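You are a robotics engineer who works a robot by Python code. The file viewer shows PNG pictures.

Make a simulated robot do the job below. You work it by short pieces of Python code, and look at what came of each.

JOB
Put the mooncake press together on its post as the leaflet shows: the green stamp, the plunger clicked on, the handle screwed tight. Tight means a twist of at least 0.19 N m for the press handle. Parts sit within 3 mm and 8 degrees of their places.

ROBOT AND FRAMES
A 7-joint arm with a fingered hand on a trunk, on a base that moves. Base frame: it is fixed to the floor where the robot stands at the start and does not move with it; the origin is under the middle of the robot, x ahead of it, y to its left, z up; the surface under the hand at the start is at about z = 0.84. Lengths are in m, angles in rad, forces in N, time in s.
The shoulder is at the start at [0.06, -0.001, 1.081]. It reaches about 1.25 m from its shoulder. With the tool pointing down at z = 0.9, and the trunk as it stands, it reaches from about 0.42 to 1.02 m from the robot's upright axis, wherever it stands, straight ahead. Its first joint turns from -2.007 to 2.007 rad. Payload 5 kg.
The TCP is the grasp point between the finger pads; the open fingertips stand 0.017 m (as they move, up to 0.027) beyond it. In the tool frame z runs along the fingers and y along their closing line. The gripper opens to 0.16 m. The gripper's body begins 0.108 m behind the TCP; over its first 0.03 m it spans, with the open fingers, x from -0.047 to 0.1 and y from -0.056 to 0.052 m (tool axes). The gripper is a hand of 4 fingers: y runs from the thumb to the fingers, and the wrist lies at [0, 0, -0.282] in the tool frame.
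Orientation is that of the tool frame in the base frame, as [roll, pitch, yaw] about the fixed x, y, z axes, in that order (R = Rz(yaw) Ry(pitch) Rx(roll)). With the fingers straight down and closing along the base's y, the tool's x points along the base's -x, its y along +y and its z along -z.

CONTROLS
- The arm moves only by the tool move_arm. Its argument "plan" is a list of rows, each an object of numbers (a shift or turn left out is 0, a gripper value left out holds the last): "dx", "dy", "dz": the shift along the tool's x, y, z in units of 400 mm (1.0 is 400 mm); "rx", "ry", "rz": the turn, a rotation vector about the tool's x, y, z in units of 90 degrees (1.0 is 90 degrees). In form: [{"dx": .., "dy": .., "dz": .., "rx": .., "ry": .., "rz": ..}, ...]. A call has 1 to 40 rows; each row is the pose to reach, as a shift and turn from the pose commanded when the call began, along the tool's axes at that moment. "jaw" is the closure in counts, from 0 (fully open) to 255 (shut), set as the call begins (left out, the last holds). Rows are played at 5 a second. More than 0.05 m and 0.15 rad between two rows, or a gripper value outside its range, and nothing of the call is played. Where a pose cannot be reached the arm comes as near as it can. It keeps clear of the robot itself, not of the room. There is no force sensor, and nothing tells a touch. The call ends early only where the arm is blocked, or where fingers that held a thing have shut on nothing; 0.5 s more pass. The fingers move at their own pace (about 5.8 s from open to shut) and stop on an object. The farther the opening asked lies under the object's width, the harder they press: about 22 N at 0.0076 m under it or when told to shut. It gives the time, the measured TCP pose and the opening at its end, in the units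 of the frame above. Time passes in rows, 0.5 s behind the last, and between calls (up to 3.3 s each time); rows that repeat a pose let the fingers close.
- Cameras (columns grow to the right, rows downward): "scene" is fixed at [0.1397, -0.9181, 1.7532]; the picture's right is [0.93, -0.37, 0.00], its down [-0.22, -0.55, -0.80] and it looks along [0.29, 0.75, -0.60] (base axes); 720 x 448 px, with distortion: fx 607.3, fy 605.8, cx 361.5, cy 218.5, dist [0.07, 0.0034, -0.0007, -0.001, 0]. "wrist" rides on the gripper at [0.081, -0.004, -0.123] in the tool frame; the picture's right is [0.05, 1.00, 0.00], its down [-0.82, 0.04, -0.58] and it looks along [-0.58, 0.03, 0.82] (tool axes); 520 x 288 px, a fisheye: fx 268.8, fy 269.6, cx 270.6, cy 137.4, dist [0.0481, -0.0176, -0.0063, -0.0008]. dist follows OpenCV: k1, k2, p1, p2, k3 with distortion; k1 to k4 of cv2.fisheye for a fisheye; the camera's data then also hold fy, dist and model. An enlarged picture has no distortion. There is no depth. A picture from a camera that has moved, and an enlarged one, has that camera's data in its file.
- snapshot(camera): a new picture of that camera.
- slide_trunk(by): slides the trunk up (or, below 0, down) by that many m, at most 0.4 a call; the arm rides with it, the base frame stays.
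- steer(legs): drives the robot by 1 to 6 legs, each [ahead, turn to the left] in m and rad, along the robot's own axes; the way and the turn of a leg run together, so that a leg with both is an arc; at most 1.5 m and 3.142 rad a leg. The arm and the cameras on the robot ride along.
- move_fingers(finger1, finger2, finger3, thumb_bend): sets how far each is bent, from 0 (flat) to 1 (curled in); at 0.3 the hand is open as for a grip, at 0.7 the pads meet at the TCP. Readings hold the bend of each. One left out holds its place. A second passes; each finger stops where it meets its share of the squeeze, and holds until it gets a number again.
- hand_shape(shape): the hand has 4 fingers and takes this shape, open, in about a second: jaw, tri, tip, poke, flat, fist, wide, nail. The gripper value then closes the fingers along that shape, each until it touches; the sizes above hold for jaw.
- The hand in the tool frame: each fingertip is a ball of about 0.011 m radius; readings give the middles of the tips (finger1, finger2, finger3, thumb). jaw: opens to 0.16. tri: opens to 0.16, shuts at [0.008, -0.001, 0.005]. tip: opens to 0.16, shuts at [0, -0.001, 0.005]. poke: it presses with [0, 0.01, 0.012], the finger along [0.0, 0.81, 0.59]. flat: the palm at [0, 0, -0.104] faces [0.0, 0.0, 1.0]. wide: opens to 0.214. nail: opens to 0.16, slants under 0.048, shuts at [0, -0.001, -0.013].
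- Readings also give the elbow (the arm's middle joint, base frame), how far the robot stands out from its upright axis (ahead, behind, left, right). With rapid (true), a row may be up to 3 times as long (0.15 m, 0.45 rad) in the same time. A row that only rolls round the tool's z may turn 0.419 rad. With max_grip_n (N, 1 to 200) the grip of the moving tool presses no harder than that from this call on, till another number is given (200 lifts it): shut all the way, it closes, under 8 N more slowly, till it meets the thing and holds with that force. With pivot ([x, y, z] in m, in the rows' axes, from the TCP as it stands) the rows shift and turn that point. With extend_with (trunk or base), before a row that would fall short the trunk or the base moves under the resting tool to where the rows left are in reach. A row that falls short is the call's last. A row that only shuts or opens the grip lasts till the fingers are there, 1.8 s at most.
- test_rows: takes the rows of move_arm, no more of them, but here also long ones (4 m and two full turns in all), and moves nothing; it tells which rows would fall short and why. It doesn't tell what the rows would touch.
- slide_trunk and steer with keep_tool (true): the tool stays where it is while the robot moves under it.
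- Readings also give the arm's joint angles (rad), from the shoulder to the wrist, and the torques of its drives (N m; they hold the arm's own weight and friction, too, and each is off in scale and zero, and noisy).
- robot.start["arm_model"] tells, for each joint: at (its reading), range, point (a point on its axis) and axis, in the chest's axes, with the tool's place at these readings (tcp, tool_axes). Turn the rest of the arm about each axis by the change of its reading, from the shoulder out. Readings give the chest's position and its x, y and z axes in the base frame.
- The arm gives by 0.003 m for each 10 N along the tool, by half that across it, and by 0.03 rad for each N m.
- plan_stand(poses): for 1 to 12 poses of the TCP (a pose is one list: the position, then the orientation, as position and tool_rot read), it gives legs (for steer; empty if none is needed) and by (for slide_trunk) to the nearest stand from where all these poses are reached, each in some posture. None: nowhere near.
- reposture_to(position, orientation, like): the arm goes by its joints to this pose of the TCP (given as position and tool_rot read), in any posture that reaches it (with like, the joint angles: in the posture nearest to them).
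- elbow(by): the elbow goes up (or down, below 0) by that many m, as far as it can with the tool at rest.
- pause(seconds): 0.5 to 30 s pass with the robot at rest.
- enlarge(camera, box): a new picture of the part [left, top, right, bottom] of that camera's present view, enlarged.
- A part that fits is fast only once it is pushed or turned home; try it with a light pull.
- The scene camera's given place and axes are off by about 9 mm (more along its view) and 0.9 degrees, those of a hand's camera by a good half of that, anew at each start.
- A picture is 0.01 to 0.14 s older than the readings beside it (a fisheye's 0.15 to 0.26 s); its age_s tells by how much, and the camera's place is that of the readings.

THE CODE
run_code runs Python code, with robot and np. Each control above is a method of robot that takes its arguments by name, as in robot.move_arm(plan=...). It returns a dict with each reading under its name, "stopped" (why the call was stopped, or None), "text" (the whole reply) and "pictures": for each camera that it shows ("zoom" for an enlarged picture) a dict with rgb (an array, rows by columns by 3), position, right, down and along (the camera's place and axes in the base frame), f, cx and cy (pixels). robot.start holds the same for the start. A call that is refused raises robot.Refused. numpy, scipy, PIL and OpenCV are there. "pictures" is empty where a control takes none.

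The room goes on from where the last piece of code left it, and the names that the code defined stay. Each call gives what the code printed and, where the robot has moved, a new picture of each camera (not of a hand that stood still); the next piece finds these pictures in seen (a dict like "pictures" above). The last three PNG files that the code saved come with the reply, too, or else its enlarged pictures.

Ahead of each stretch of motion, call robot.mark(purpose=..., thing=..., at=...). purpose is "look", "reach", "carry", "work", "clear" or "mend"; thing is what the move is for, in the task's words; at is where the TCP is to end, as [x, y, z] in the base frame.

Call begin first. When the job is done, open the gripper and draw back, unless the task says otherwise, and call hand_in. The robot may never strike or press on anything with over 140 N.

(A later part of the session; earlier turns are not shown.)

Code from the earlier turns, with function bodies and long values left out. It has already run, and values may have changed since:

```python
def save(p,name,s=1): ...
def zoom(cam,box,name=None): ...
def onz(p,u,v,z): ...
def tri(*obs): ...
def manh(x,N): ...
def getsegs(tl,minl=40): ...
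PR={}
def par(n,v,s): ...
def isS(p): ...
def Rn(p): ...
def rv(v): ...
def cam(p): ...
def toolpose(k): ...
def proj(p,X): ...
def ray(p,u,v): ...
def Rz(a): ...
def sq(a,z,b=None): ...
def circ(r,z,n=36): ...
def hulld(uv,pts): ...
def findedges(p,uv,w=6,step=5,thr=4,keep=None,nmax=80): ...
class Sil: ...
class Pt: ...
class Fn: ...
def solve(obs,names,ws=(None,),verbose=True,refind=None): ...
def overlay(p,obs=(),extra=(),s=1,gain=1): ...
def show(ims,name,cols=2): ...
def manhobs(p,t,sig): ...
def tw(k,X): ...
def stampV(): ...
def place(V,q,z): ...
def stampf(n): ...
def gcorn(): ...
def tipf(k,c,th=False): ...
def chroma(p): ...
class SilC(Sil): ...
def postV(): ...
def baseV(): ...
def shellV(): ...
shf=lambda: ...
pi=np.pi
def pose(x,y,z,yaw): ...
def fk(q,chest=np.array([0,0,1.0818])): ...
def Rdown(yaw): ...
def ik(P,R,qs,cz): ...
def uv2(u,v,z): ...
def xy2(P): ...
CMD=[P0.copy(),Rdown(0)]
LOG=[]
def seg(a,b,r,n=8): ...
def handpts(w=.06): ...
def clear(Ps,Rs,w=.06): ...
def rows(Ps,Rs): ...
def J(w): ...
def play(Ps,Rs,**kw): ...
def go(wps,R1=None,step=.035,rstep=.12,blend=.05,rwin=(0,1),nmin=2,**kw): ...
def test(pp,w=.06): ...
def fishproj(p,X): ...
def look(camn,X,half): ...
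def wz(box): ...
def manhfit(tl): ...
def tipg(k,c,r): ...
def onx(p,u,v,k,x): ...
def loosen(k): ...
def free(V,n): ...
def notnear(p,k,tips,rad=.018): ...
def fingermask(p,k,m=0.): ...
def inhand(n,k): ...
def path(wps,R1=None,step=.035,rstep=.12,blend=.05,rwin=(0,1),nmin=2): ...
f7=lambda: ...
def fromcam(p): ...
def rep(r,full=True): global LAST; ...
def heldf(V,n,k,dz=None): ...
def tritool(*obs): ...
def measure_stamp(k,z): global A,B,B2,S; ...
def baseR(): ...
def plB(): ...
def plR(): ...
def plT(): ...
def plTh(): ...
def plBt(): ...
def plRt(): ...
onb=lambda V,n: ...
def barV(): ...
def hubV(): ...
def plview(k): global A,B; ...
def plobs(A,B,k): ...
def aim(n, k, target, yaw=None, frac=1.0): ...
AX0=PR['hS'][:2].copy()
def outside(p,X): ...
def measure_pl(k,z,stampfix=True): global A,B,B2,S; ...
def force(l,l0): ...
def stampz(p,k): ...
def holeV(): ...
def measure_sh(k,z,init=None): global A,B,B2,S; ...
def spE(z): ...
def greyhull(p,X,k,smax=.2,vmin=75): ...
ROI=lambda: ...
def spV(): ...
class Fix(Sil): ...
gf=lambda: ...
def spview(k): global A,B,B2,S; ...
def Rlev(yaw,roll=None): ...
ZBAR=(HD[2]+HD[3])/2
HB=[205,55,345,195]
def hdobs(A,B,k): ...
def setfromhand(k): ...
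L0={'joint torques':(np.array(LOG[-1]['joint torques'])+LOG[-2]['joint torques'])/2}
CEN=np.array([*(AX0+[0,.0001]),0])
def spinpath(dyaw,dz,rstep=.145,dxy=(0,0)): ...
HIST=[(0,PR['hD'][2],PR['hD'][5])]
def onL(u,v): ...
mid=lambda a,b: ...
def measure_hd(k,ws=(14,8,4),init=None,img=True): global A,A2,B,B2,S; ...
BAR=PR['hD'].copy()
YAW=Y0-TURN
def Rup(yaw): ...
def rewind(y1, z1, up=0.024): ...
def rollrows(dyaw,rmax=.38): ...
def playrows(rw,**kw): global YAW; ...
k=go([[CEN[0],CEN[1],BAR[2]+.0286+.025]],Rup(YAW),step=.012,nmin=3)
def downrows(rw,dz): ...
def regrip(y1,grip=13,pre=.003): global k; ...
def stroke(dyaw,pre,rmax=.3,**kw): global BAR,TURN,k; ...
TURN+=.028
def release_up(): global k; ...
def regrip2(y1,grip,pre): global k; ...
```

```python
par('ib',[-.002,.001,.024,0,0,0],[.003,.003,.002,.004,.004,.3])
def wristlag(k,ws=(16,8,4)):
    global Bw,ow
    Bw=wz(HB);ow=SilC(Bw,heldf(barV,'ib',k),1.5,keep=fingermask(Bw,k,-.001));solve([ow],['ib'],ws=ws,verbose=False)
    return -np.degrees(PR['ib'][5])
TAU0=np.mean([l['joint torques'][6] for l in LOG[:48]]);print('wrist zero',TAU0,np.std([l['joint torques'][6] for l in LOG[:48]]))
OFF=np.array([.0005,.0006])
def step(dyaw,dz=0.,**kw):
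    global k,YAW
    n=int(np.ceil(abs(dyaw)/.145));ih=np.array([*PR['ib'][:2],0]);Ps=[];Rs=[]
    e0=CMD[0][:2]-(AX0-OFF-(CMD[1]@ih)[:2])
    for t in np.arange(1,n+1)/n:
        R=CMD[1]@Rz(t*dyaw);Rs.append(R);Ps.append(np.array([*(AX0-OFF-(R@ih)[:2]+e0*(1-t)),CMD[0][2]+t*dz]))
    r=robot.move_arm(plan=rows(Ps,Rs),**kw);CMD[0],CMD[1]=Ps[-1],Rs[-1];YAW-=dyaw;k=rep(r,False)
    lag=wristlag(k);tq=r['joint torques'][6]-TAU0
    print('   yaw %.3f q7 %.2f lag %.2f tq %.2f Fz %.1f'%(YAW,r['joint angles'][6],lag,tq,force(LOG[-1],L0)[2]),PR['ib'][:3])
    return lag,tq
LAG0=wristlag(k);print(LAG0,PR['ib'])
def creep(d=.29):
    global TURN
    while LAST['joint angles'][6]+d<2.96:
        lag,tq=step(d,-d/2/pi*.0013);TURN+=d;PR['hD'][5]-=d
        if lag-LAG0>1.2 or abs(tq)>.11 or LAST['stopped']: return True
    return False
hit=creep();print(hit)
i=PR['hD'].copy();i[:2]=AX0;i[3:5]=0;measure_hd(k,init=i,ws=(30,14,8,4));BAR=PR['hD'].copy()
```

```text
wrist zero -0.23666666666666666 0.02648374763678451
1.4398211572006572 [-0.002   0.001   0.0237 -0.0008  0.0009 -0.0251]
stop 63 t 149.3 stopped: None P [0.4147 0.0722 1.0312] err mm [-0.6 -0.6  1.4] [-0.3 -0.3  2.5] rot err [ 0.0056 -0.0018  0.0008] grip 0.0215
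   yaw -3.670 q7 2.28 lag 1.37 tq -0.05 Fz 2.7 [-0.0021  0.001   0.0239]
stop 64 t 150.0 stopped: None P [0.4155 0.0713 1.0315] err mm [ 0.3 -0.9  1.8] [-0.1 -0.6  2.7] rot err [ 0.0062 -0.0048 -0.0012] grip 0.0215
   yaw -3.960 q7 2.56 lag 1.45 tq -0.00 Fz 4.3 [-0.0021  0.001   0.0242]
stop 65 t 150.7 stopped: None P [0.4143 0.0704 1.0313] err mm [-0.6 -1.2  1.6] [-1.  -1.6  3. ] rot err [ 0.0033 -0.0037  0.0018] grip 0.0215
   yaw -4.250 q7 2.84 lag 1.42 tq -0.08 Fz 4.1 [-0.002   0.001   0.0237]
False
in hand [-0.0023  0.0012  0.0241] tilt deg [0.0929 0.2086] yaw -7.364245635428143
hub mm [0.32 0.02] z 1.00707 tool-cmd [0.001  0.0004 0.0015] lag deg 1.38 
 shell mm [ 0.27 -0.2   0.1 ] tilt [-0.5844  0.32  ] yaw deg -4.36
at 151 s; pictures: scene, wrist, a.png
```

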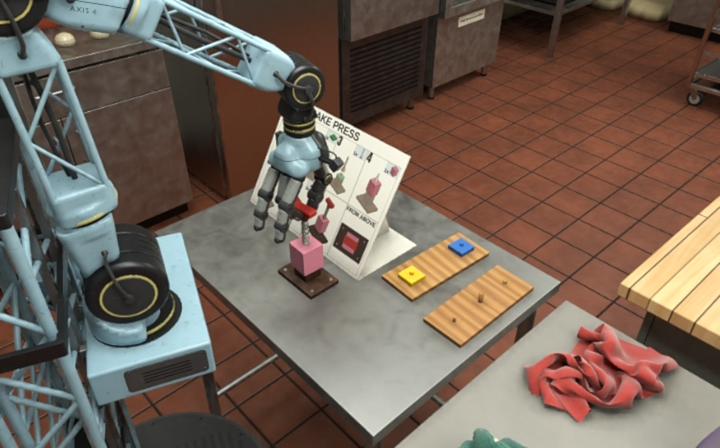

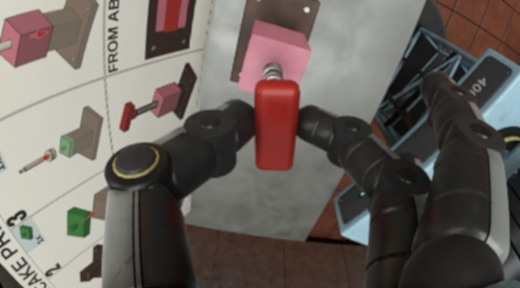

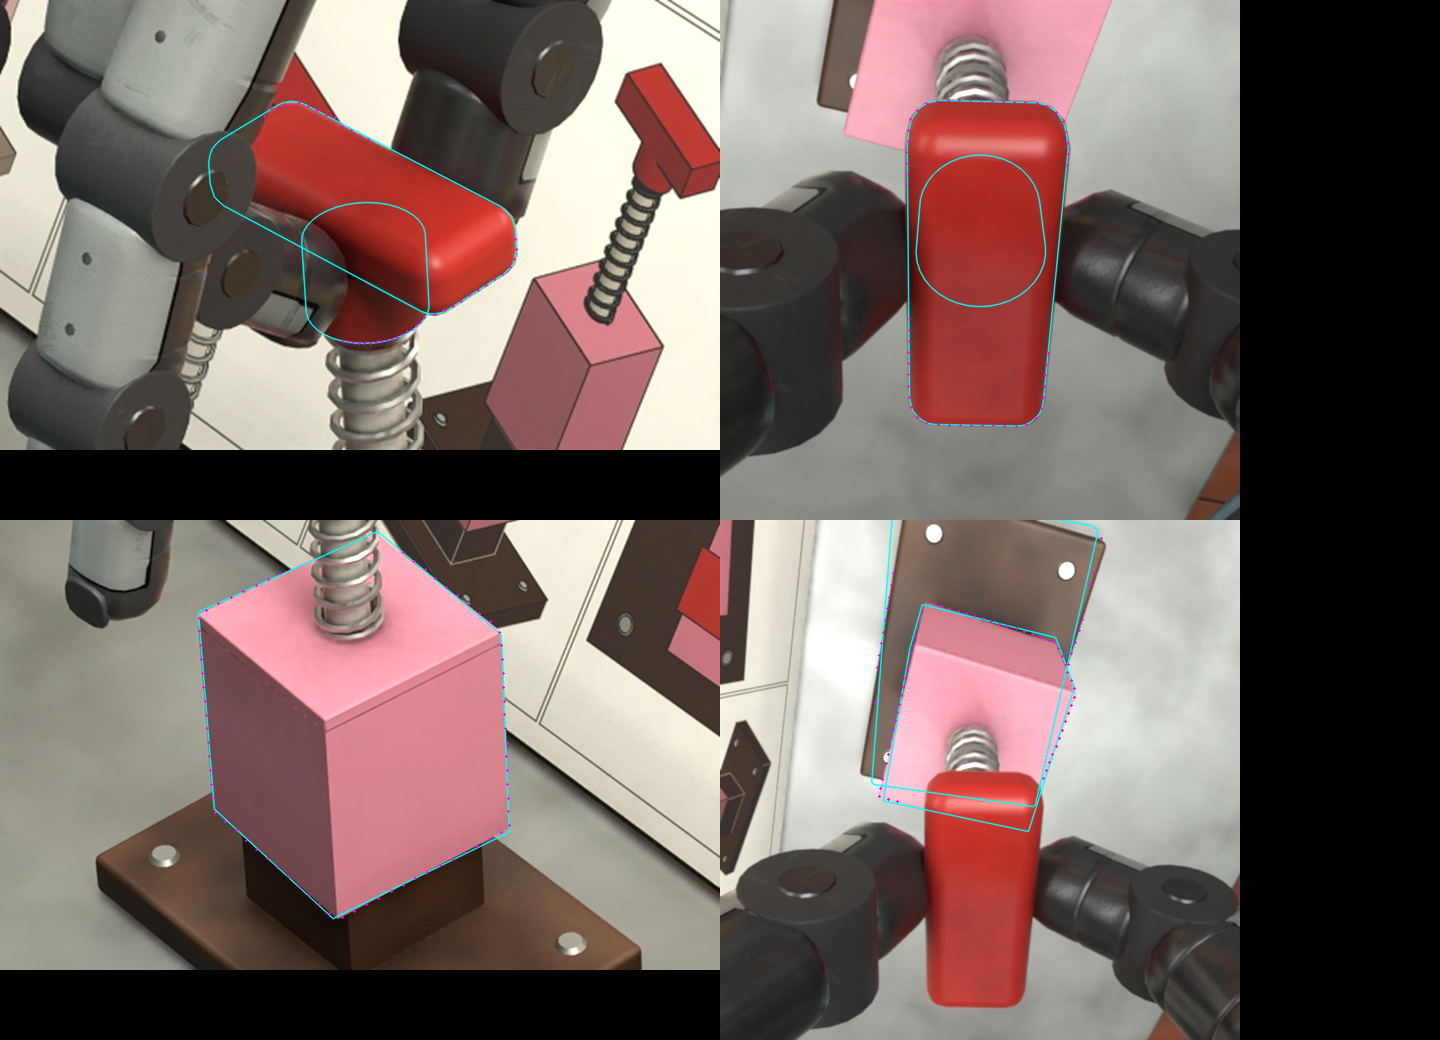

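```python
OFF=np.array([.00025,.00095]);IH0=np.array([-.0007,.0006,0]);CEN[:2]=AX0-OFF
def step(dyaw,dz=0.,**kw):
    global k,YAW
    n=int(np.ceil(abs(dyaw)/.145));ih=np.array([*PR['ib'][:2],0])-IH0;Ps=[];Rs=[]
    e0=CMD[0][:2]-(AX0-OFF-(CMD[1]@ih)[:2])
    for t in np.arange(1,n+1)/n:
        R=CMD[1]@Rz(t*dyaw);Rs.append(R);Ps.append(np.array([*(AX0-OFF-(R@ih)[:2]+e0*(1-t)),CMD[0][2]+t*dz]))
    r=robot.move_arm(plan=rows(Ps,Rs),**kw);CMD[0],CMD[1]=Ps[-1],Rs[-1];YAW-=dyaw;k=rep(r,False)
    lag=wristlag(k);tq=r['joint torques'][6]-TAU0
    print('   yaw %.3f q7 %.2f lag %.2f tq %.2f Fz %.1f'%(YAW,r['joint angles'][6],lag,tq,force(LOG[-1],L0)[2]),PR['ib'][:3])
    return lag,tq
def regrip2(y1,grip,pre):
    global k
    d=CMD[1].T@(np.array([CEN[0],CEN[1],BAR[2]+.0286+.025])-CMD[0])/.4;dn=(.0286+.025+.0006-ZBAR-.0042)/.4;rr=rollrows(y1-YAW);D=lambda t:dict(zip(('dx','dy','dz'),map(float,d*t)))
    rw=[D(t) for t in (.2,.6,.92,1)]+[dict(r,**D(1)) for r in rr]+[dict(dict(rr[-1],**D(1)),dz=float(d[2]+t*dn)) for t in (.25,.65,.92,1)]
    t=robot.test_rows(plan=rw)['text'];assert 'every row' in t,t
    k=playrows(rw);assert not LAST['stopped']
    k=playrows([{'dz':0.}]*3+[{'dz':t*pre/.4} for t in (.5,1)],jaw=255,max_grip_n=grip);assert not LAST['stopped']
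    print('force',force(LOG[-1],L0))
def nearyaw(a,ref): return ref+(a-ref+pi/2)%pi-pi/2
HIST.append((TURN,BAR[2],BAR[5]))
release_up();regrip2(nearyaw(BAR[5],YAW+pi),10,.0032)
LAG0=wristlag(k);print(LAG0,PR['ib']);LAG0+=.6
hit=creep();print(hit)
i=PR['hD'].copy();i[:2]=AX0;i[3:5]=0;measure_hd(k,init=i,ws=(30,14,8,4));BAR=PR['hD'].copy()
```

```text
stop 66 t 152.2 stopped: None P [0.4158 0.0707 1.031 ] err mm [ 0.9 -0.9  1.3] [ 0.2 -0.4  2.7] rot err [ 0.0033 -0.0037  0.0018] grip 0.0336
 tips [[0.0303, 0.1202, -0.0107], [0.0001, 0.0267, 0.0067], [-0.0298, 0.1165, -0.0095], [0.0001, -0.0289, 0.0034]] 
 q [-0.03, -0.178, 0.152, 2.334, 0.035, 0.986, 2.84] tau [0.79, -8.21, 0.66, -15.18, 0.26, 0.17, -0.24] chest [0.0016, -0.0014, 1.033]
stop 67 t 156.6 stopped: None P [0.413  0.0718 1.0322] err mm [-0.1 -0.7 -0.2] [0.4 0.1 0.6] rot err [ 0.0001 -0.0019 -0.0027] grip 0.0335
 tips [[0.0301, 0.1247, -0.0153], [0.0001, 0.0267, 0.0067], [-0.0305, 0.1241, -0.0142], [0.0001, -0.0289, 0.0034]] 
 q [-0.421, -0.185, -0.188, 2.332, -0.042, 0.997, -0.225] tau [0.88, -8.66, 1.62, -15.32, 0.36, -0.03, -0.22] chest [0.0016, -0.0014, 1.033]
stop 68 t 158.7 stopped: None P [0.4137 0.0732 1.032 ] err mm [0.6 0.7 2.8] [-0.   0.4  2.9] rot err [ 0.0006 -0.0028 -0.0027] grip 0.0235
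 tips [[0.0298, 0.0993, 0.0028], [0.0004, 0.0201, 0.0052], [-0.0293, 0.0983, 0.003], [0.0001, -0.0221, 0.0039]] 
 q [-0.421, -0.183, -0.188, 2.334, -0.042, 0.991, -0.227] tau [1.26, -5.7, 1.34, -13.4, 0.22, 0.02, -0.27] chest [0.0015, -0.0014, 1.0331]
force [-1.0917  0.8035  6.2729]
0.29617401650993935 [-0.001   0.0006  0.0247 -0.0004  0.0004 -0.0052]
stop 69 t 159.6 stopped: None P [0.4134 0.0733 1.0318] err mm [0.2 0.4 2.7] [-1.4  1.7  3.3] rot err [ 0.0043 -0.0047  0.0023] grip 0.0237
   yaw -1.371 q7 0.05 lag 1.18 tq 0.04 Fz 6.8 [-0.0009  0.0006  0.0245]
stop 70 t 160.4 stopped: None P [0.4139 0.073  1.0318] err mm [0.6 0.1 2.7] [-0.3 -0.   3.4] rot err [ 0.0034 -0.009   0.0043] grip 0.0237
   yaw -1.661 q7 0.33 lag 1.18 tq -0.02 Fz 6.3 [-0.0009  0.0008  0.0244]
stop 71 t 161.2 stopped: None P [0.414  0.0732 1.0317] err mm [0.8 0.3 2.7] [-0.7  0.1  2.3] rot err [ 0.0062 -0.0081  0.0033] grip 0.0237
   yaw -1.951 q7 0.61 lag 1.18 tq 0.03 Fz 6.1 [-0.0008  0.0007  0.0242]
stop 72 t 162.0 stopped: None P [0.415  0.0715 1.0313] err mm [ 1.6 -1.3  2.3] [-0.7  0.4  2.2] rot err [ 0.0024 -0.0047  0.0033] grip 0.0237
   yaw -2.241 q7 0.89 lag 1.24 tq -0.01 Fz 7.6 [-0.001   0.0007  0.0245]
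stop 73 t 162.7 stopped: None P [0.4153 0.0714 1.0314] err mm [ 1.8 -1.5  2.5] [-0.3  1.1  2.6] rot err [ 0.0037 -0.0076  0.0013] grip 0.0237
   yaw -2.531 q7 1.18 lag 1.43 tq -0.02 Fz 6.0 [-0.001   0.0008  0.0241]
stop 74 t 163.4 stopped: None P [0.4153 0.0712 1.0314] err mm [ 1.8 -1.7  2.6] [-0.4 -0.9  4.1] rot err [ 0.0048 -0.0018  0.0013] grip 0.0235
   yaw -2.821 q7 1.45 lag 1.31 tq -0.05 Fz 6.1 [-0.0008  0.0007  0.0239]
stop 75 t 164.1 stopped: None P [0.4146 0.0717 1.031 ] err mm [ 1.2 -1.1  2.2] [-0.6  1.   3.9] rot err [ 0.0072 -0.0083 -0.0007] grip 0.0236
   yaw -3.111 q7 1.74 lag 1.36 tq -0.08 Fz 7.9 [-0.0008  0.0008  0.024 ]
stop 76 t 165.0 stopped: None P [0.4149 0.0713 1.031 ] err mm [ 1.5 -1.5  2.3] [0.2 0.1 3.1] rot err [ 0.0028 -0.0072  0.0003] grip 0.0236
   yaw -3.401 q7 2.02 lag 1.36 tq 0.06 Fz 7.9 [-0.0008  0.0009  0.0243]
stop 77 t 165.7 stopped: None P [0.4151 0.0711 1.0311] err mm [ 1.5 -1.7  2.4] [ 0.2 -0.4  2.9] rot err [ 0.0003 -0.0068  0.0013] grip 0.0236
   yaw -3.691 q7 2.30 lag 1.35 tq -0.05 Fz 6.2 [-0.0008  0.0008  0.0241]
stop 78 t 166.5 stopped: None P [0.4147 0.0716 1.0311] err mm [ 1.2 -1.1  2.5] [-1.2 -0.7  3.5] rot err [ 0.0047 -0.0062  0.0013] grip 0.0236
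   yaw -3.981 q7 2.58 lag 1.38 tq -0.02 Fz 7.1 [-0.0008  0.0008  0.0241]
stop 79 t 167.2 stopped: None P [0.4143 0.0727 1.0318] err mm [0.7 0.1 3.3] [ 0.8 -0.9  3.6] rot err [ 0.0024 -0.0063  0.0003] grip 0.0236
   yaw -4.271 q7 2.86 lag 1.42 tq 0.07 Fz 6.5 [-0.0008  0.0007  0.0242]
False
in hand [-0.0007  0.0008  0.0241] tilt deg [-0.1817  0.065 ] yaw -10.532689538343009
hub mm [-0.22 -0.13] z 1.00624 tool-cmd [0.0008 0.0005 0.0018] lag deg 1.33 
 shell mm [ 0.37 -0.09 -0.04] tilt [-0.7067  0.3261] yaw deg -3.70
at 167 s; pictures: scene, wrist, a.png
```

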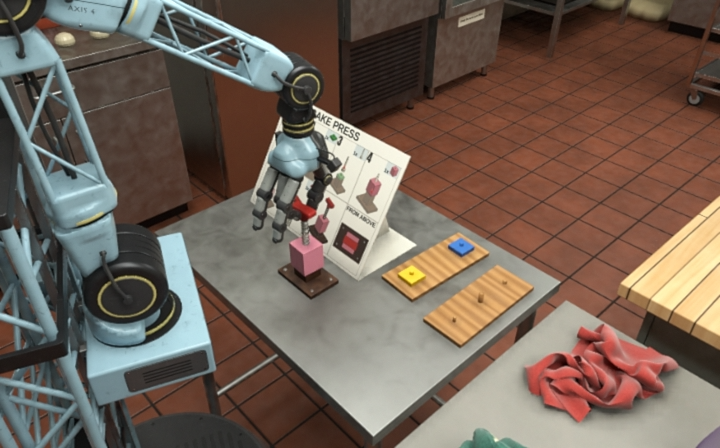

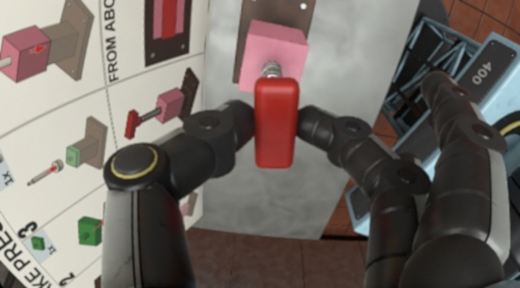

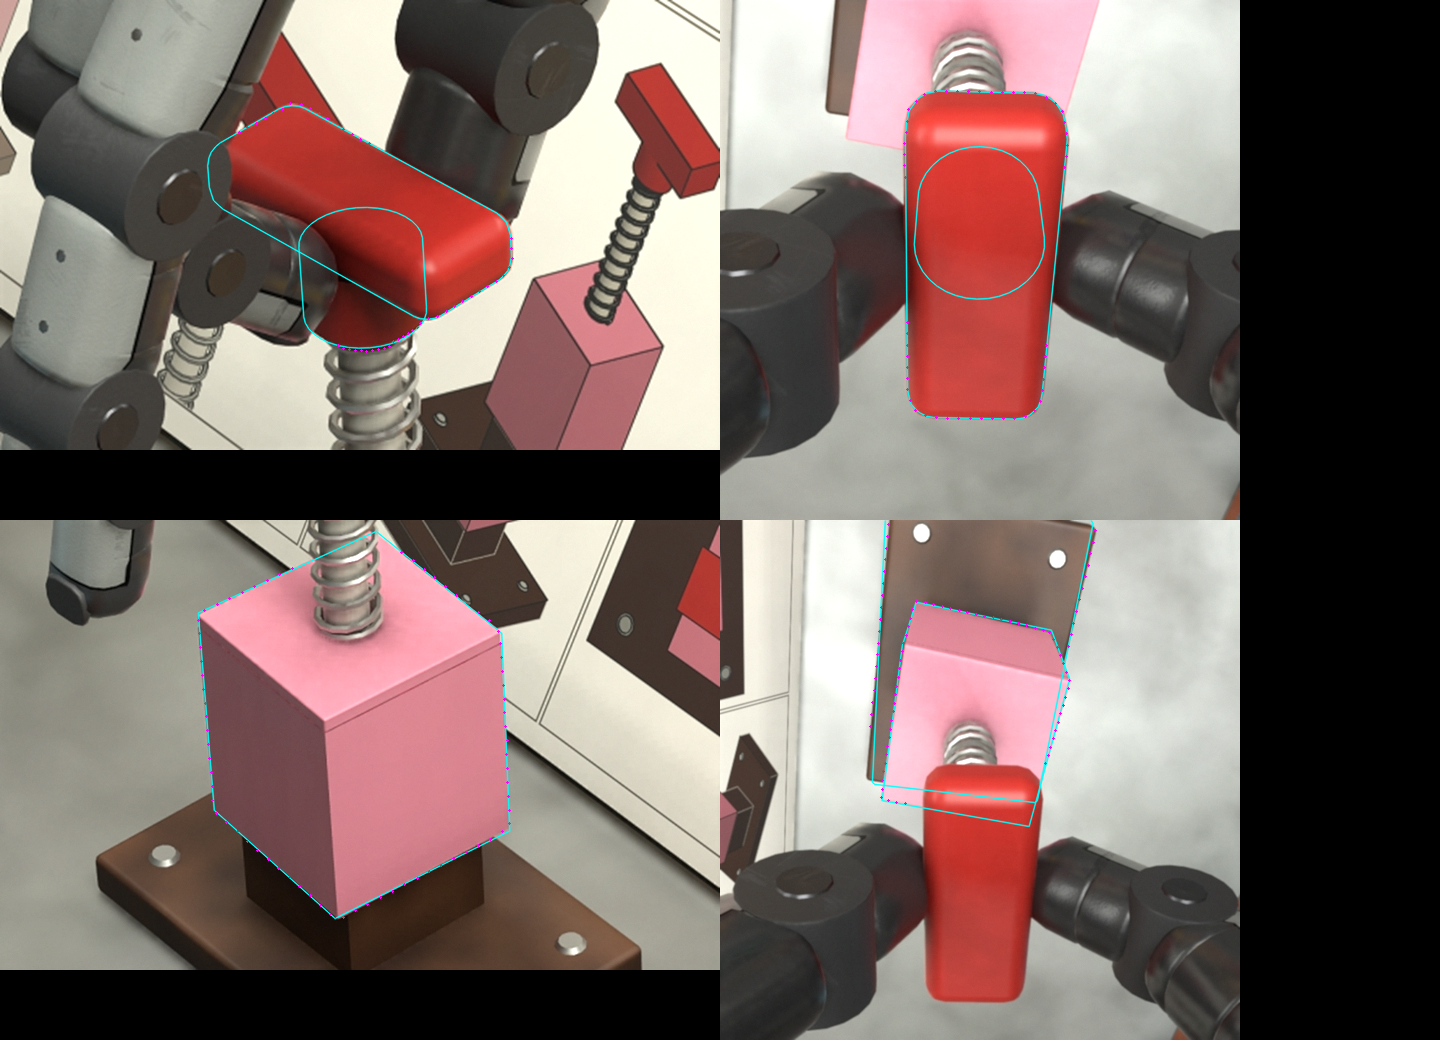

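```python
HIST.append((TURN,BAR[2],BAR[5]));print(np.array(HIST))
release_up();regrip2(nearyaw(BAR[5],YAW+pi),10,.0032)
LAG0=wristlag(k);print(LAG0,PR['ib']);LAG0+=.8
hit=creep();print(hit,TURN)
i=PR['hD'].copy();i[:2]=AX0;i[3:5]=0;measure_hd(k,init=i,ws=(30,14,8,4));BAR=PR['hD'].copy()
```

```text
[[  0.       1.011    1.3551]
 [  3.1416   1.0099  -1.7727]
 [  5.6016   1.0091   2.0526]
 [  5.7216   1.009    1.9301]
 [ 11.7726   1.0077  -4.1212]
 [ 14.1435   1.0078  -6.4926]
 [ 15.0135   1.0071  -7.3642]
 [ 18.2035   1.0062 -10.5327]]
stop 80 t 168.7 stopped: None P [0.4137 0.0723 1.0289] err mm [ 0.1 -0.3  0.4] [-0.2 -0.   1.6] rot err [ 0.0033 -0.0059  0.0023] grip 0.034
 tips [[0.0302, 0.117, -0.0092], [0.0, 0.0269, 0.0061], [-0.0308, 0.1139, -0.006], [-0.0002, -0.0286, 0.0039]] 
 q [0.009, -0.182, 0.192, 2.339, 0.04, 0.981, 2.861] tau [0.39, -7.82, 0.4, -15.63, 0.28, 0.19, -0.22] chest [0.0016, -0.0015, 1.033]
stop 81 t 173.2 stopped: None P [0.4139 0.0743 1.0315] err mm [ 0.8  1.8 -0.1] [-0.6  1.8  0.3] rot err [ 0.0056 -0.0061 -0.0008] grip 0.0339
 tips [[0.0305, 0.1241, -0.0153], [0.0, 0.0269, 0.0061], [-0.0304, 0.1249, -0.0148], [-0.0002, -0.0286, 0.0039]] 
 q [-0.459, -0.185, -0.225, 2.337, -0.047, 0.988, -0.194] tau [0.99, -8.04, 1.77, -15.54, 0.35, -0.04, -0.28] chest [0.0017, -0.0015, 1.0334]
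stop 82 t 175.3 stopped: None P [0.4139 0.0735 1.0302] err mm [0.8 1.  1.8] [-1.1 -0.4  2.5] rot err [ 0.0065 -0.0079 -0.0008] grip 0.0208
 tips [[0.0296, 0.1001, 0.0033], [-0.0004, 0.0188, 0.0073], [-0.0298, 0.0998, 0.0036], [0.0, -0.0232, 0.0043]] 
 q [-0.459, -0.183, -0.225, 2.339, -0.047, 0.983, -0.195] tau [0.95, -6.66, 1.61, -13.58, 0.36, 0.25, -0.25] chest [0.0016, -0.0015, 1.0335]
force [-0.0526  0.3677  4.3699]
0.32750349043189547 [-0.0008 -0.0003  0.0236 -0.0005 -0.0005 -0.0057]
stop 83 t 176.0 stopped: None P [0.4143 0.0734 1.03  ] err mm [0.2 0.5 1.7] [-0.8  1.5  1.8] rot err [ 0.0029 -0.0082  0.0002] grip 0.0209
   yaw -1.398 q7 0.09 lag 1.24 tq -0.01 Fz 6.5 [-0.0009 -0.0001  0.0233]
stop 84 t 176.8 stopped: None P [0.4151 0.0729 1.0304] err mm [1.1 0.1 2.1] [-0.2 -0.3  2.8] rot err [ 0.0064 -0.0084  0.0052] grip 0.0207
   yaw -1.688 q7 0.36 lag 5.71 tq 0.18 Fz 6.1 [-0.0006 -0.0001  0.023 ]
True 18.78348424982628
in hand [-0.001   0.0001  0.0233] tilt deg [-0.2615 -0.3025] yaw -11.009605968645424
hub mm [ 0.04 -0.71] z 1.00657 tool-cmd [-0.0004  0.001   0.0016] lag deg 5.69 
 shell mm [ 0.28 -0.14  0.2 ] tilt [-0.2988  0.2724] yaw deg -3.53
at 177 s; pictures: scene, wrist, a.png
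```

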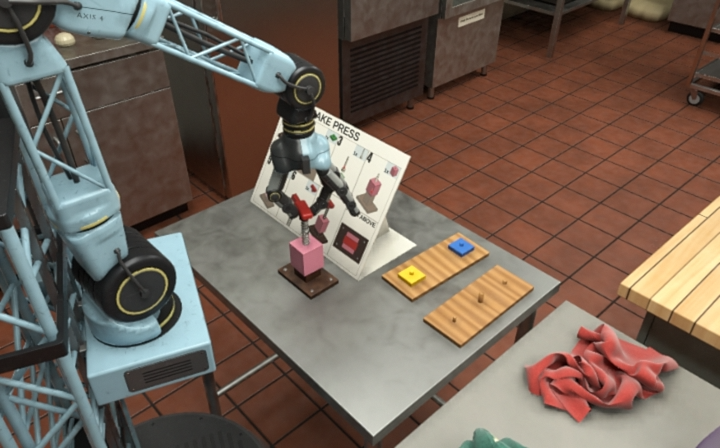

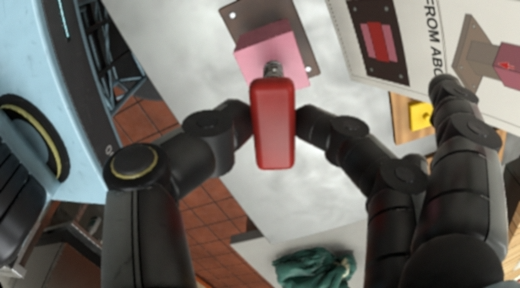

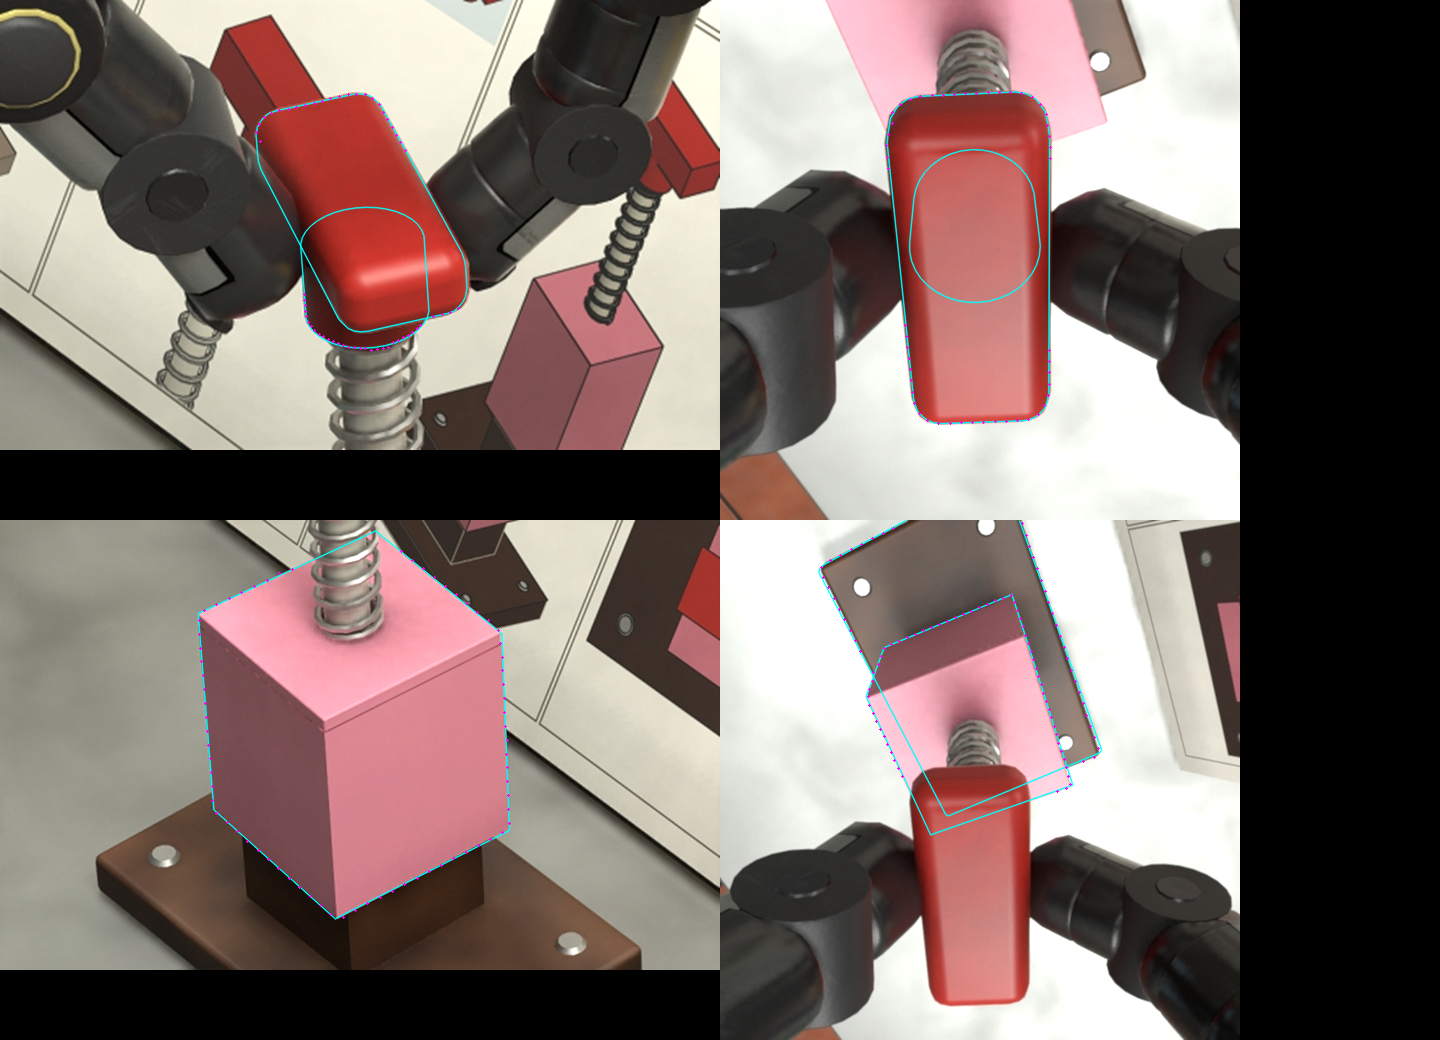

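```python
def twist(n=3):
    v=[LAST['joint torques'][6]-TAU0]
    for _ in range(n): r=robot.pause(seconds=.5);v.append(r['joint torques'][6]-TAU0)
    print('twist',np.round(v,2),'mean %.3f'%np.mean(v));return rep(r,False)
lag,tq=step(.06,-.001,max_grip_n=18)
k=twist(2)
measure_hd(k,init=BAR,ws=(20,8,4));BAR=PR['hD'].copy()
```

```text
stop 85 t 177.3 stopped: None P [0.4153 0.0727 1.0299] err mm [1.3 0.2 2.6] [-0.2 -0.1  3.1] rot err [ 0.0059 -0.0105  0.0102] grip 0.0207
   yaw -1.748 q7 0.41 lag 6.73 tq 0.18 Fz 7.9 [-0.0005 -0.0001  0.0228]
twist [0.18 0.21 0.18] mean 0.187
stop 86 t 178.3 stopped: None P [0.4153 0.0727 1.0299] err mm [1.3 0.2 2.6] [-0.3 -0.1  3.1] rot err [ 0.0059 -0.0105  0.0102] grip 0.0207
in hand [-0.0008 -0.0001  0.0228] tilt deg [-0.1981 -0.0534] yaw -11.050518625446276
hub mm [ 0.28 -0.43] z 1.00632 tool-cmd [0.     0.0014 0.0019] lag deg 6.58 
 shell mm [0.37 0.15 0.06] tilt [-0.1044  0.2425] yaw deg -3.18
at 178 s; pictures: scene, wrist, a.png
```

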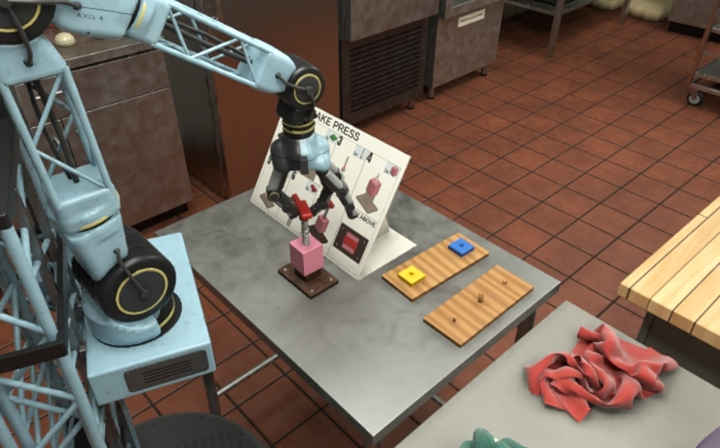

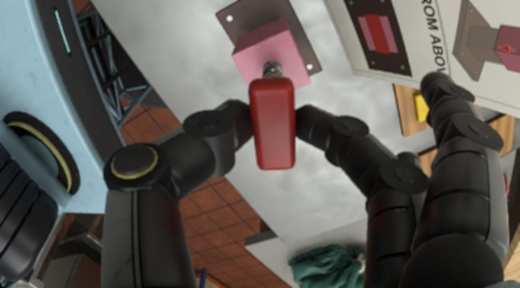

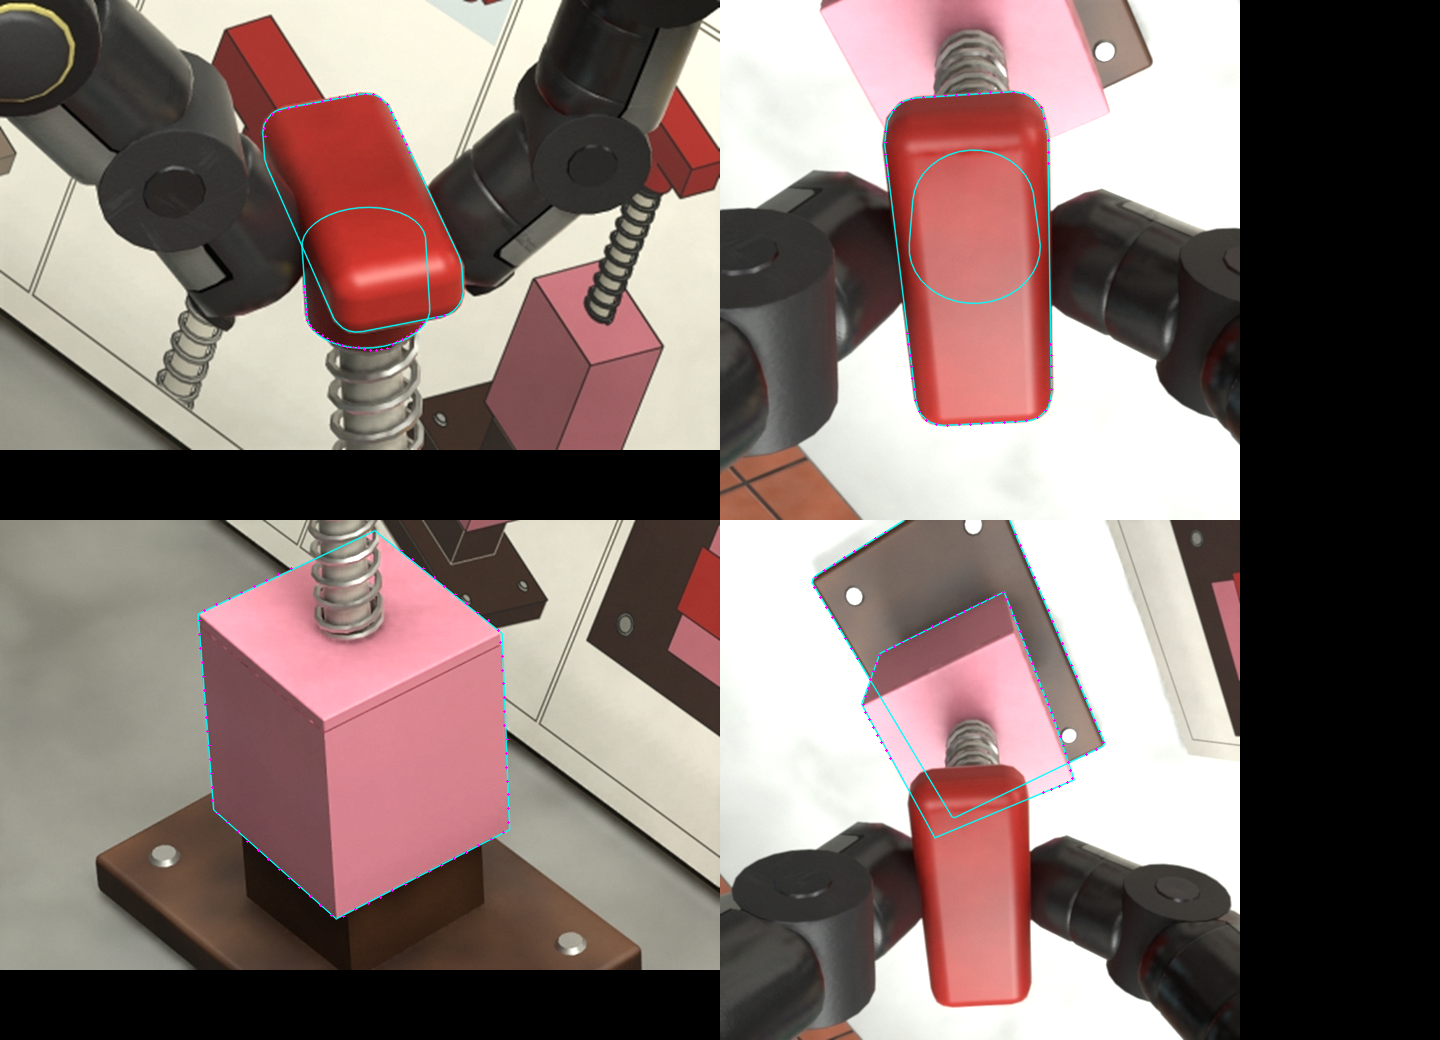

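```python
lag,tq=step(.09,0.)
k=twist(2)
i=BAR.copy();i[5]-=.06;measure_hd(k,init=i,ws=(20,8,4));print('bar advanced deg',np.degrees(BAR[5]-PR['hD'][5]));BAR=PR['hD'].copy()
```

```text
stop 87 t 178.9 stopped: None P [0.415 0.073 1.03 ] err mm [1.1 0.7 2.7] [-0.2  0.5  3.3] rot err [-0.0027 -0.003   0.0112] grip 0.0207
   yaw -1.838 q7 0.50 lag 7.33 tq 0.28 Fz 5.6 [-0.0005  0.0001  0.0226]
twist [0.28 0.23 0.27] mean 0.257
stop 88 t 179.9 stopped: None P [0.415  0.0729 1.03  ] err mm [1.1 0.6 2.7] [-0.2  0.4  3.3] rot err [-0.0003 -0.0016  0.0112] grip 0.0207
in hand [-0.0008  0.0001  0.023 ] tilt deg [-0.2655 -0.0101] yaw -11.12576652903844
hub mm [ 0.08 -0.23] z 1.00629 tool-cmd [-0.0001  0.0019  0.002 ] lag deg 7.48 
 shell mm [0.4  0.14 0.06] tilt [-0.1147  0.1727] yaw deg -3.30
bar advanced deg 4.311387293038294
at 180 s; pictures: scene, wrist, a.png
```

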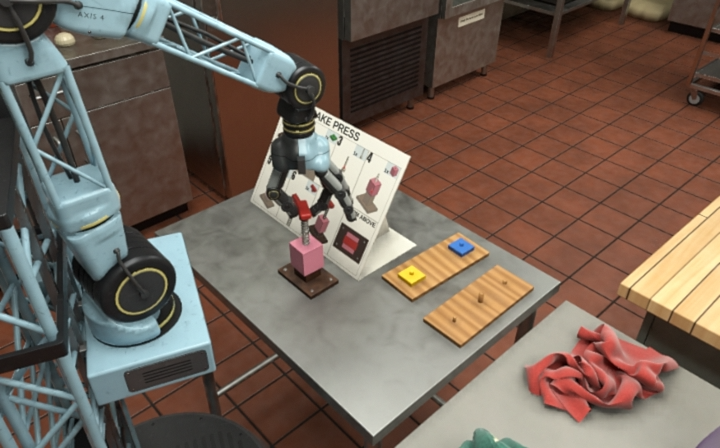

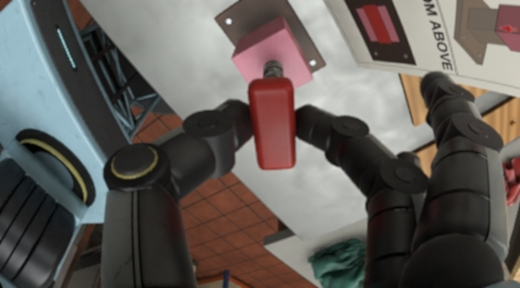

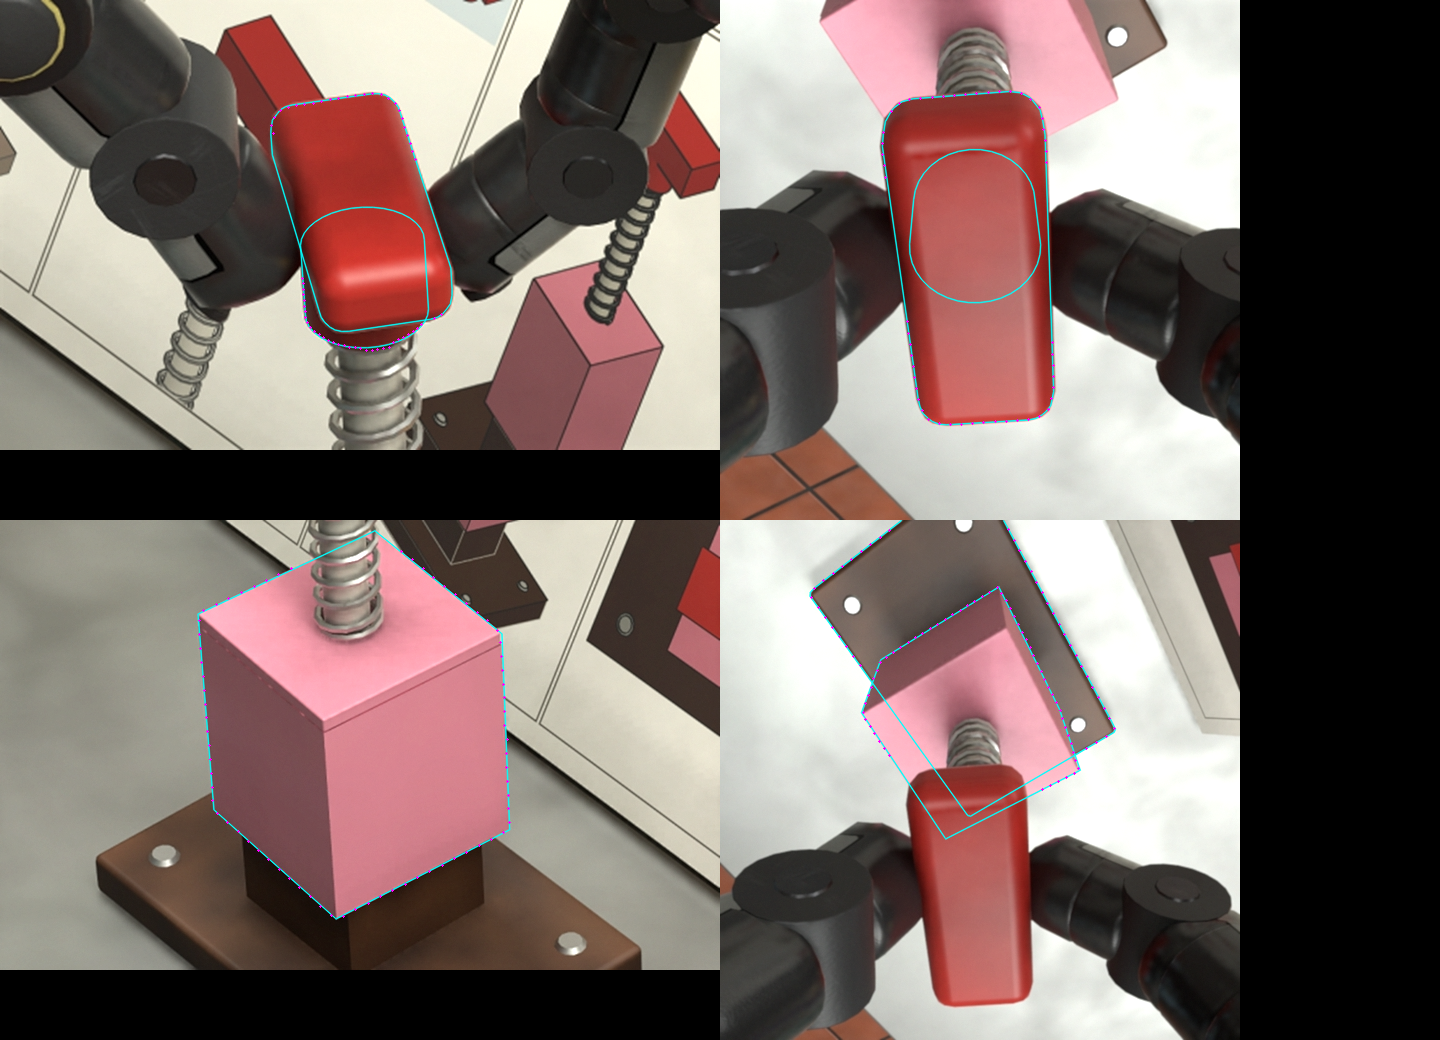

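```python
lag,tq=step(.035,0.)
i=BAR.copy();i[5]-=.03;measure_hd(k,init=i,ws=(20,8,4),img=False);print('bar advanced deg',np.degrees(BAR[5]-PR['hD'][5]));BAR=PR['hD'].copy();TIGHT=(BAR[5],PR['hH'][5])
lag,tq=step(-.045,.0015)
measure_hd(k,init=BAR,ws=(20,8,4));print('bar back deg',np.degrees(PR['hD'][5]-TIGHT[0]),'shell back',np.degrees(PR['hH'][5]-TIGHT[1]));BAR=PR['hD'].copy()
```

```text
stop 89 t 180.4 stopped: None P [0.4152 0.0728 1.03  ] err mm [1.4 0.5 2.7] [0.3 0.8 2.9] rot err [-0.0004 -0.0058  0.0122] grip 0.0207
   yaw -1.873 q7 0.53 lag 7.53 tq 0.13 Fz 5.6 [-0.0006 -0.0001  0.0228]
in hand [-0.0007  0.0001  0.0229] tilt deg [-0.2018 -0.15  ] yaw -11.153557757160414
hub mm [ 0.04 -0.56] z 1.00656 tool-cmd [0.     0.0015 0.0022] lag deg 7.52 
 shell mm [ 0.33 -0.17  0.24] tilt [-0.1795  0.1523] yaw deg -4.11
bar advanced deg 1.5923200788743628
stop 90 t 180.9 stopped: None P [0.415  0.0724 1.0302] err mm [ 1.1 -0.   1.4] [-1.   0.5  1.6] rot err [-0.0004 -0.0058  0.0052] grip 0.0207
   yaw -1.828 q7 0.50 lag 7.03 tq 0.11 Fz 3.8 [-0.0006 -0.0001  0.0227]
in hand [-0.0008 -0.0001  0.0229] tilt deg [-0.1141  0.2777] yaw -11.13336846101292
hub mm [ 0.23 -0.29] z 1.00617 tool-cmd [0.0002 0.0016 0.0003] lag deg 6.89 
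 shell mm [ 0.42  0.28 -0.02] tilt [-0.1083  0.2195] yaw deg -2.72
bar back deg 1.1567614605911567 shell back 1.3890437489047378
at 181 s; pictures: scene, wrist, a.png
```

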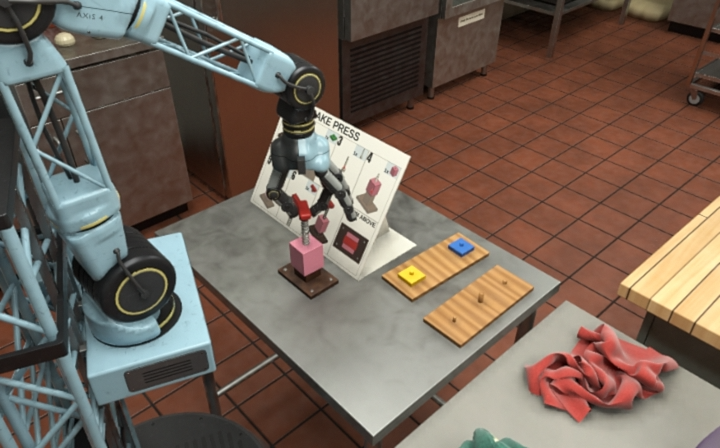

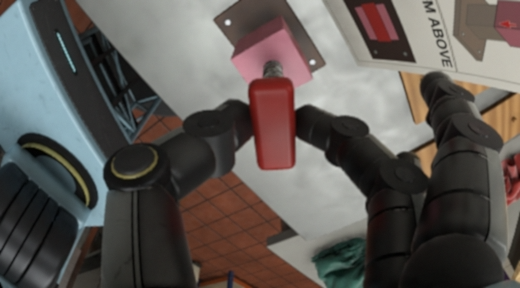

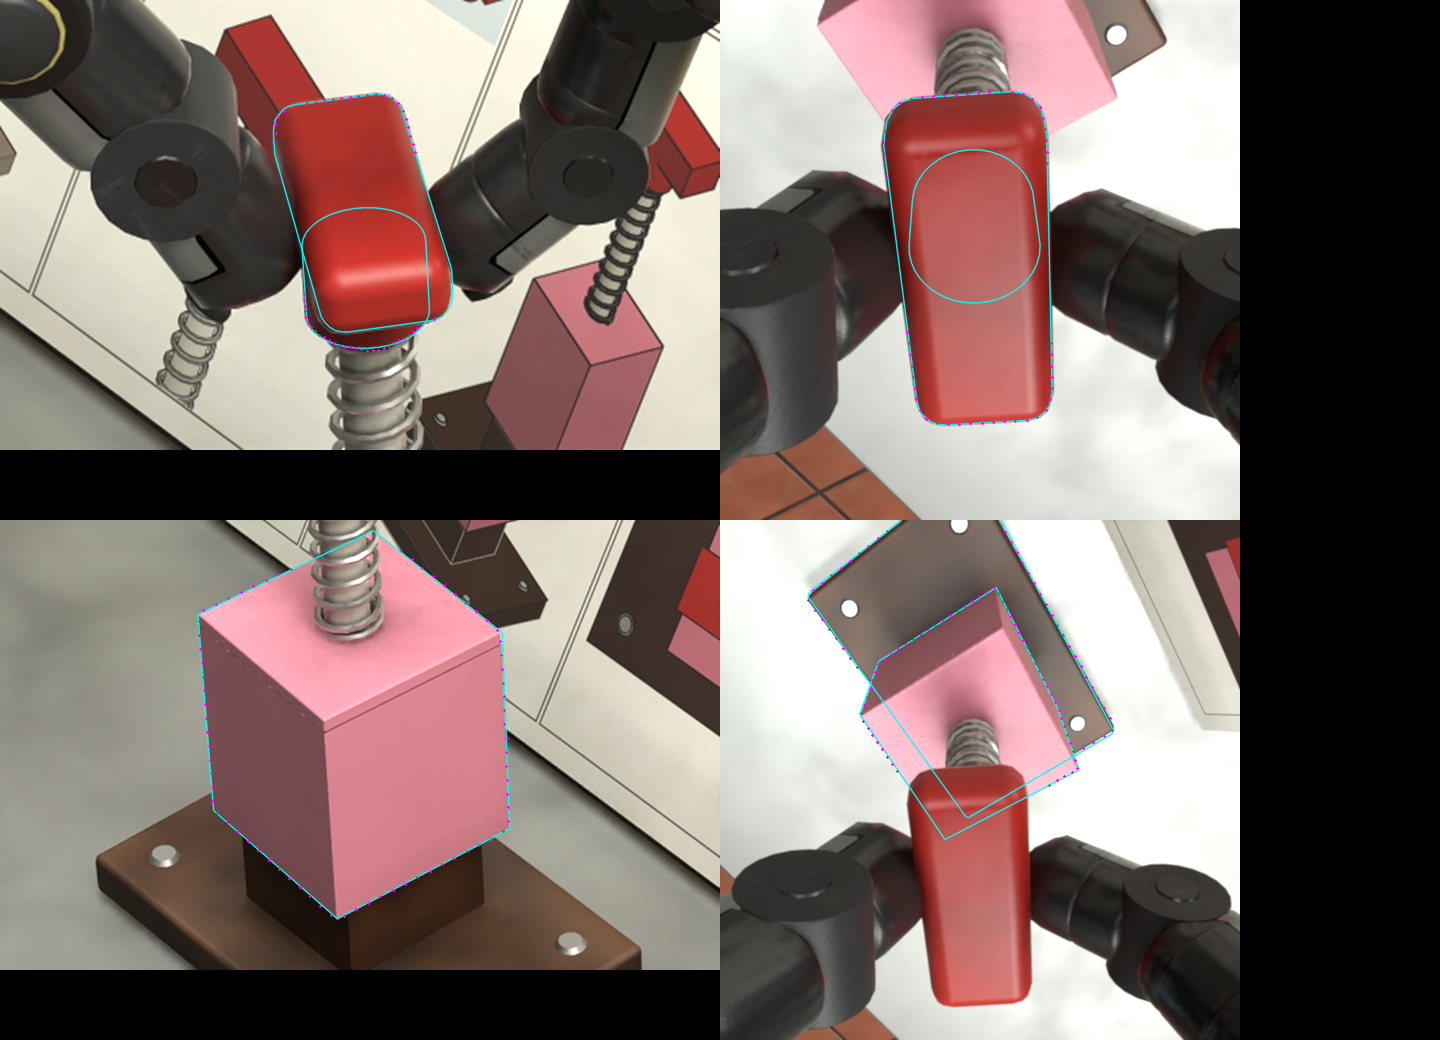

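```python
k=twist(1)
lag,tq=step(.043,-.0015)
k=twist(3)
measure_hd(k,init=BAR,ws=(20,8,4),img=False);print('bar vs tight deg',np.degrees(PR['hD'][5]-TIGHT[0]));BAR=PR['hD'].copy()
```

```text
twist [0.11 0.19] mean 0.147
stop 91 t 181.4 stopped: None P [0.4151 0.0726 1.0302] err mm [1.2 0.2 1.4] [-1.   0.6  1.6] rot err [-0.0004 -0.0058  0.0042] grip 0.0207
stop 92 t 181.8 stopped: None P [0.4151 0.0727 1.03  ] err mm [1.2 0.3 2.7] [0.6 0.4 2.6] rot err [ 0.0009 -0.0083  0.0122] grip 0.021
   yaw -1.871 q7 0.53 lag 6.07 tq 0.17 Fz 5.6 [-0.0006 -0.0001  0.023 ]
twist [0.17 0.25 0.24 0.28] mean 0.232
stop 93 t 183.3 stopped: None P [0.4151 0.0727 1.03  ] err mm [1.2 0.3 2.7] [0.6 0.5 2.6] rot err [ 0.0029 -0.0089  0.0132] grip 0.021
in hand [-0.0007 -0.0001  0.0229] tilt deg [-0.1343  0.067 ] yaw -11.150889376668642
hub mm [ 0.18 -0.2 ] z 1.00628 tool-cmd [0.0001 0.0017 0.0019] lag deg 7.70 
 shell mm [0.4  0.18 0.03] tilt [-0.1097  0.2109] yaw deg -3.29
bar vs tight deg 0.1528869403135395
at 183 s; pictures: scene, wrist, 620_zoom.png, 621_zoom.png, 622_zoom.png
```

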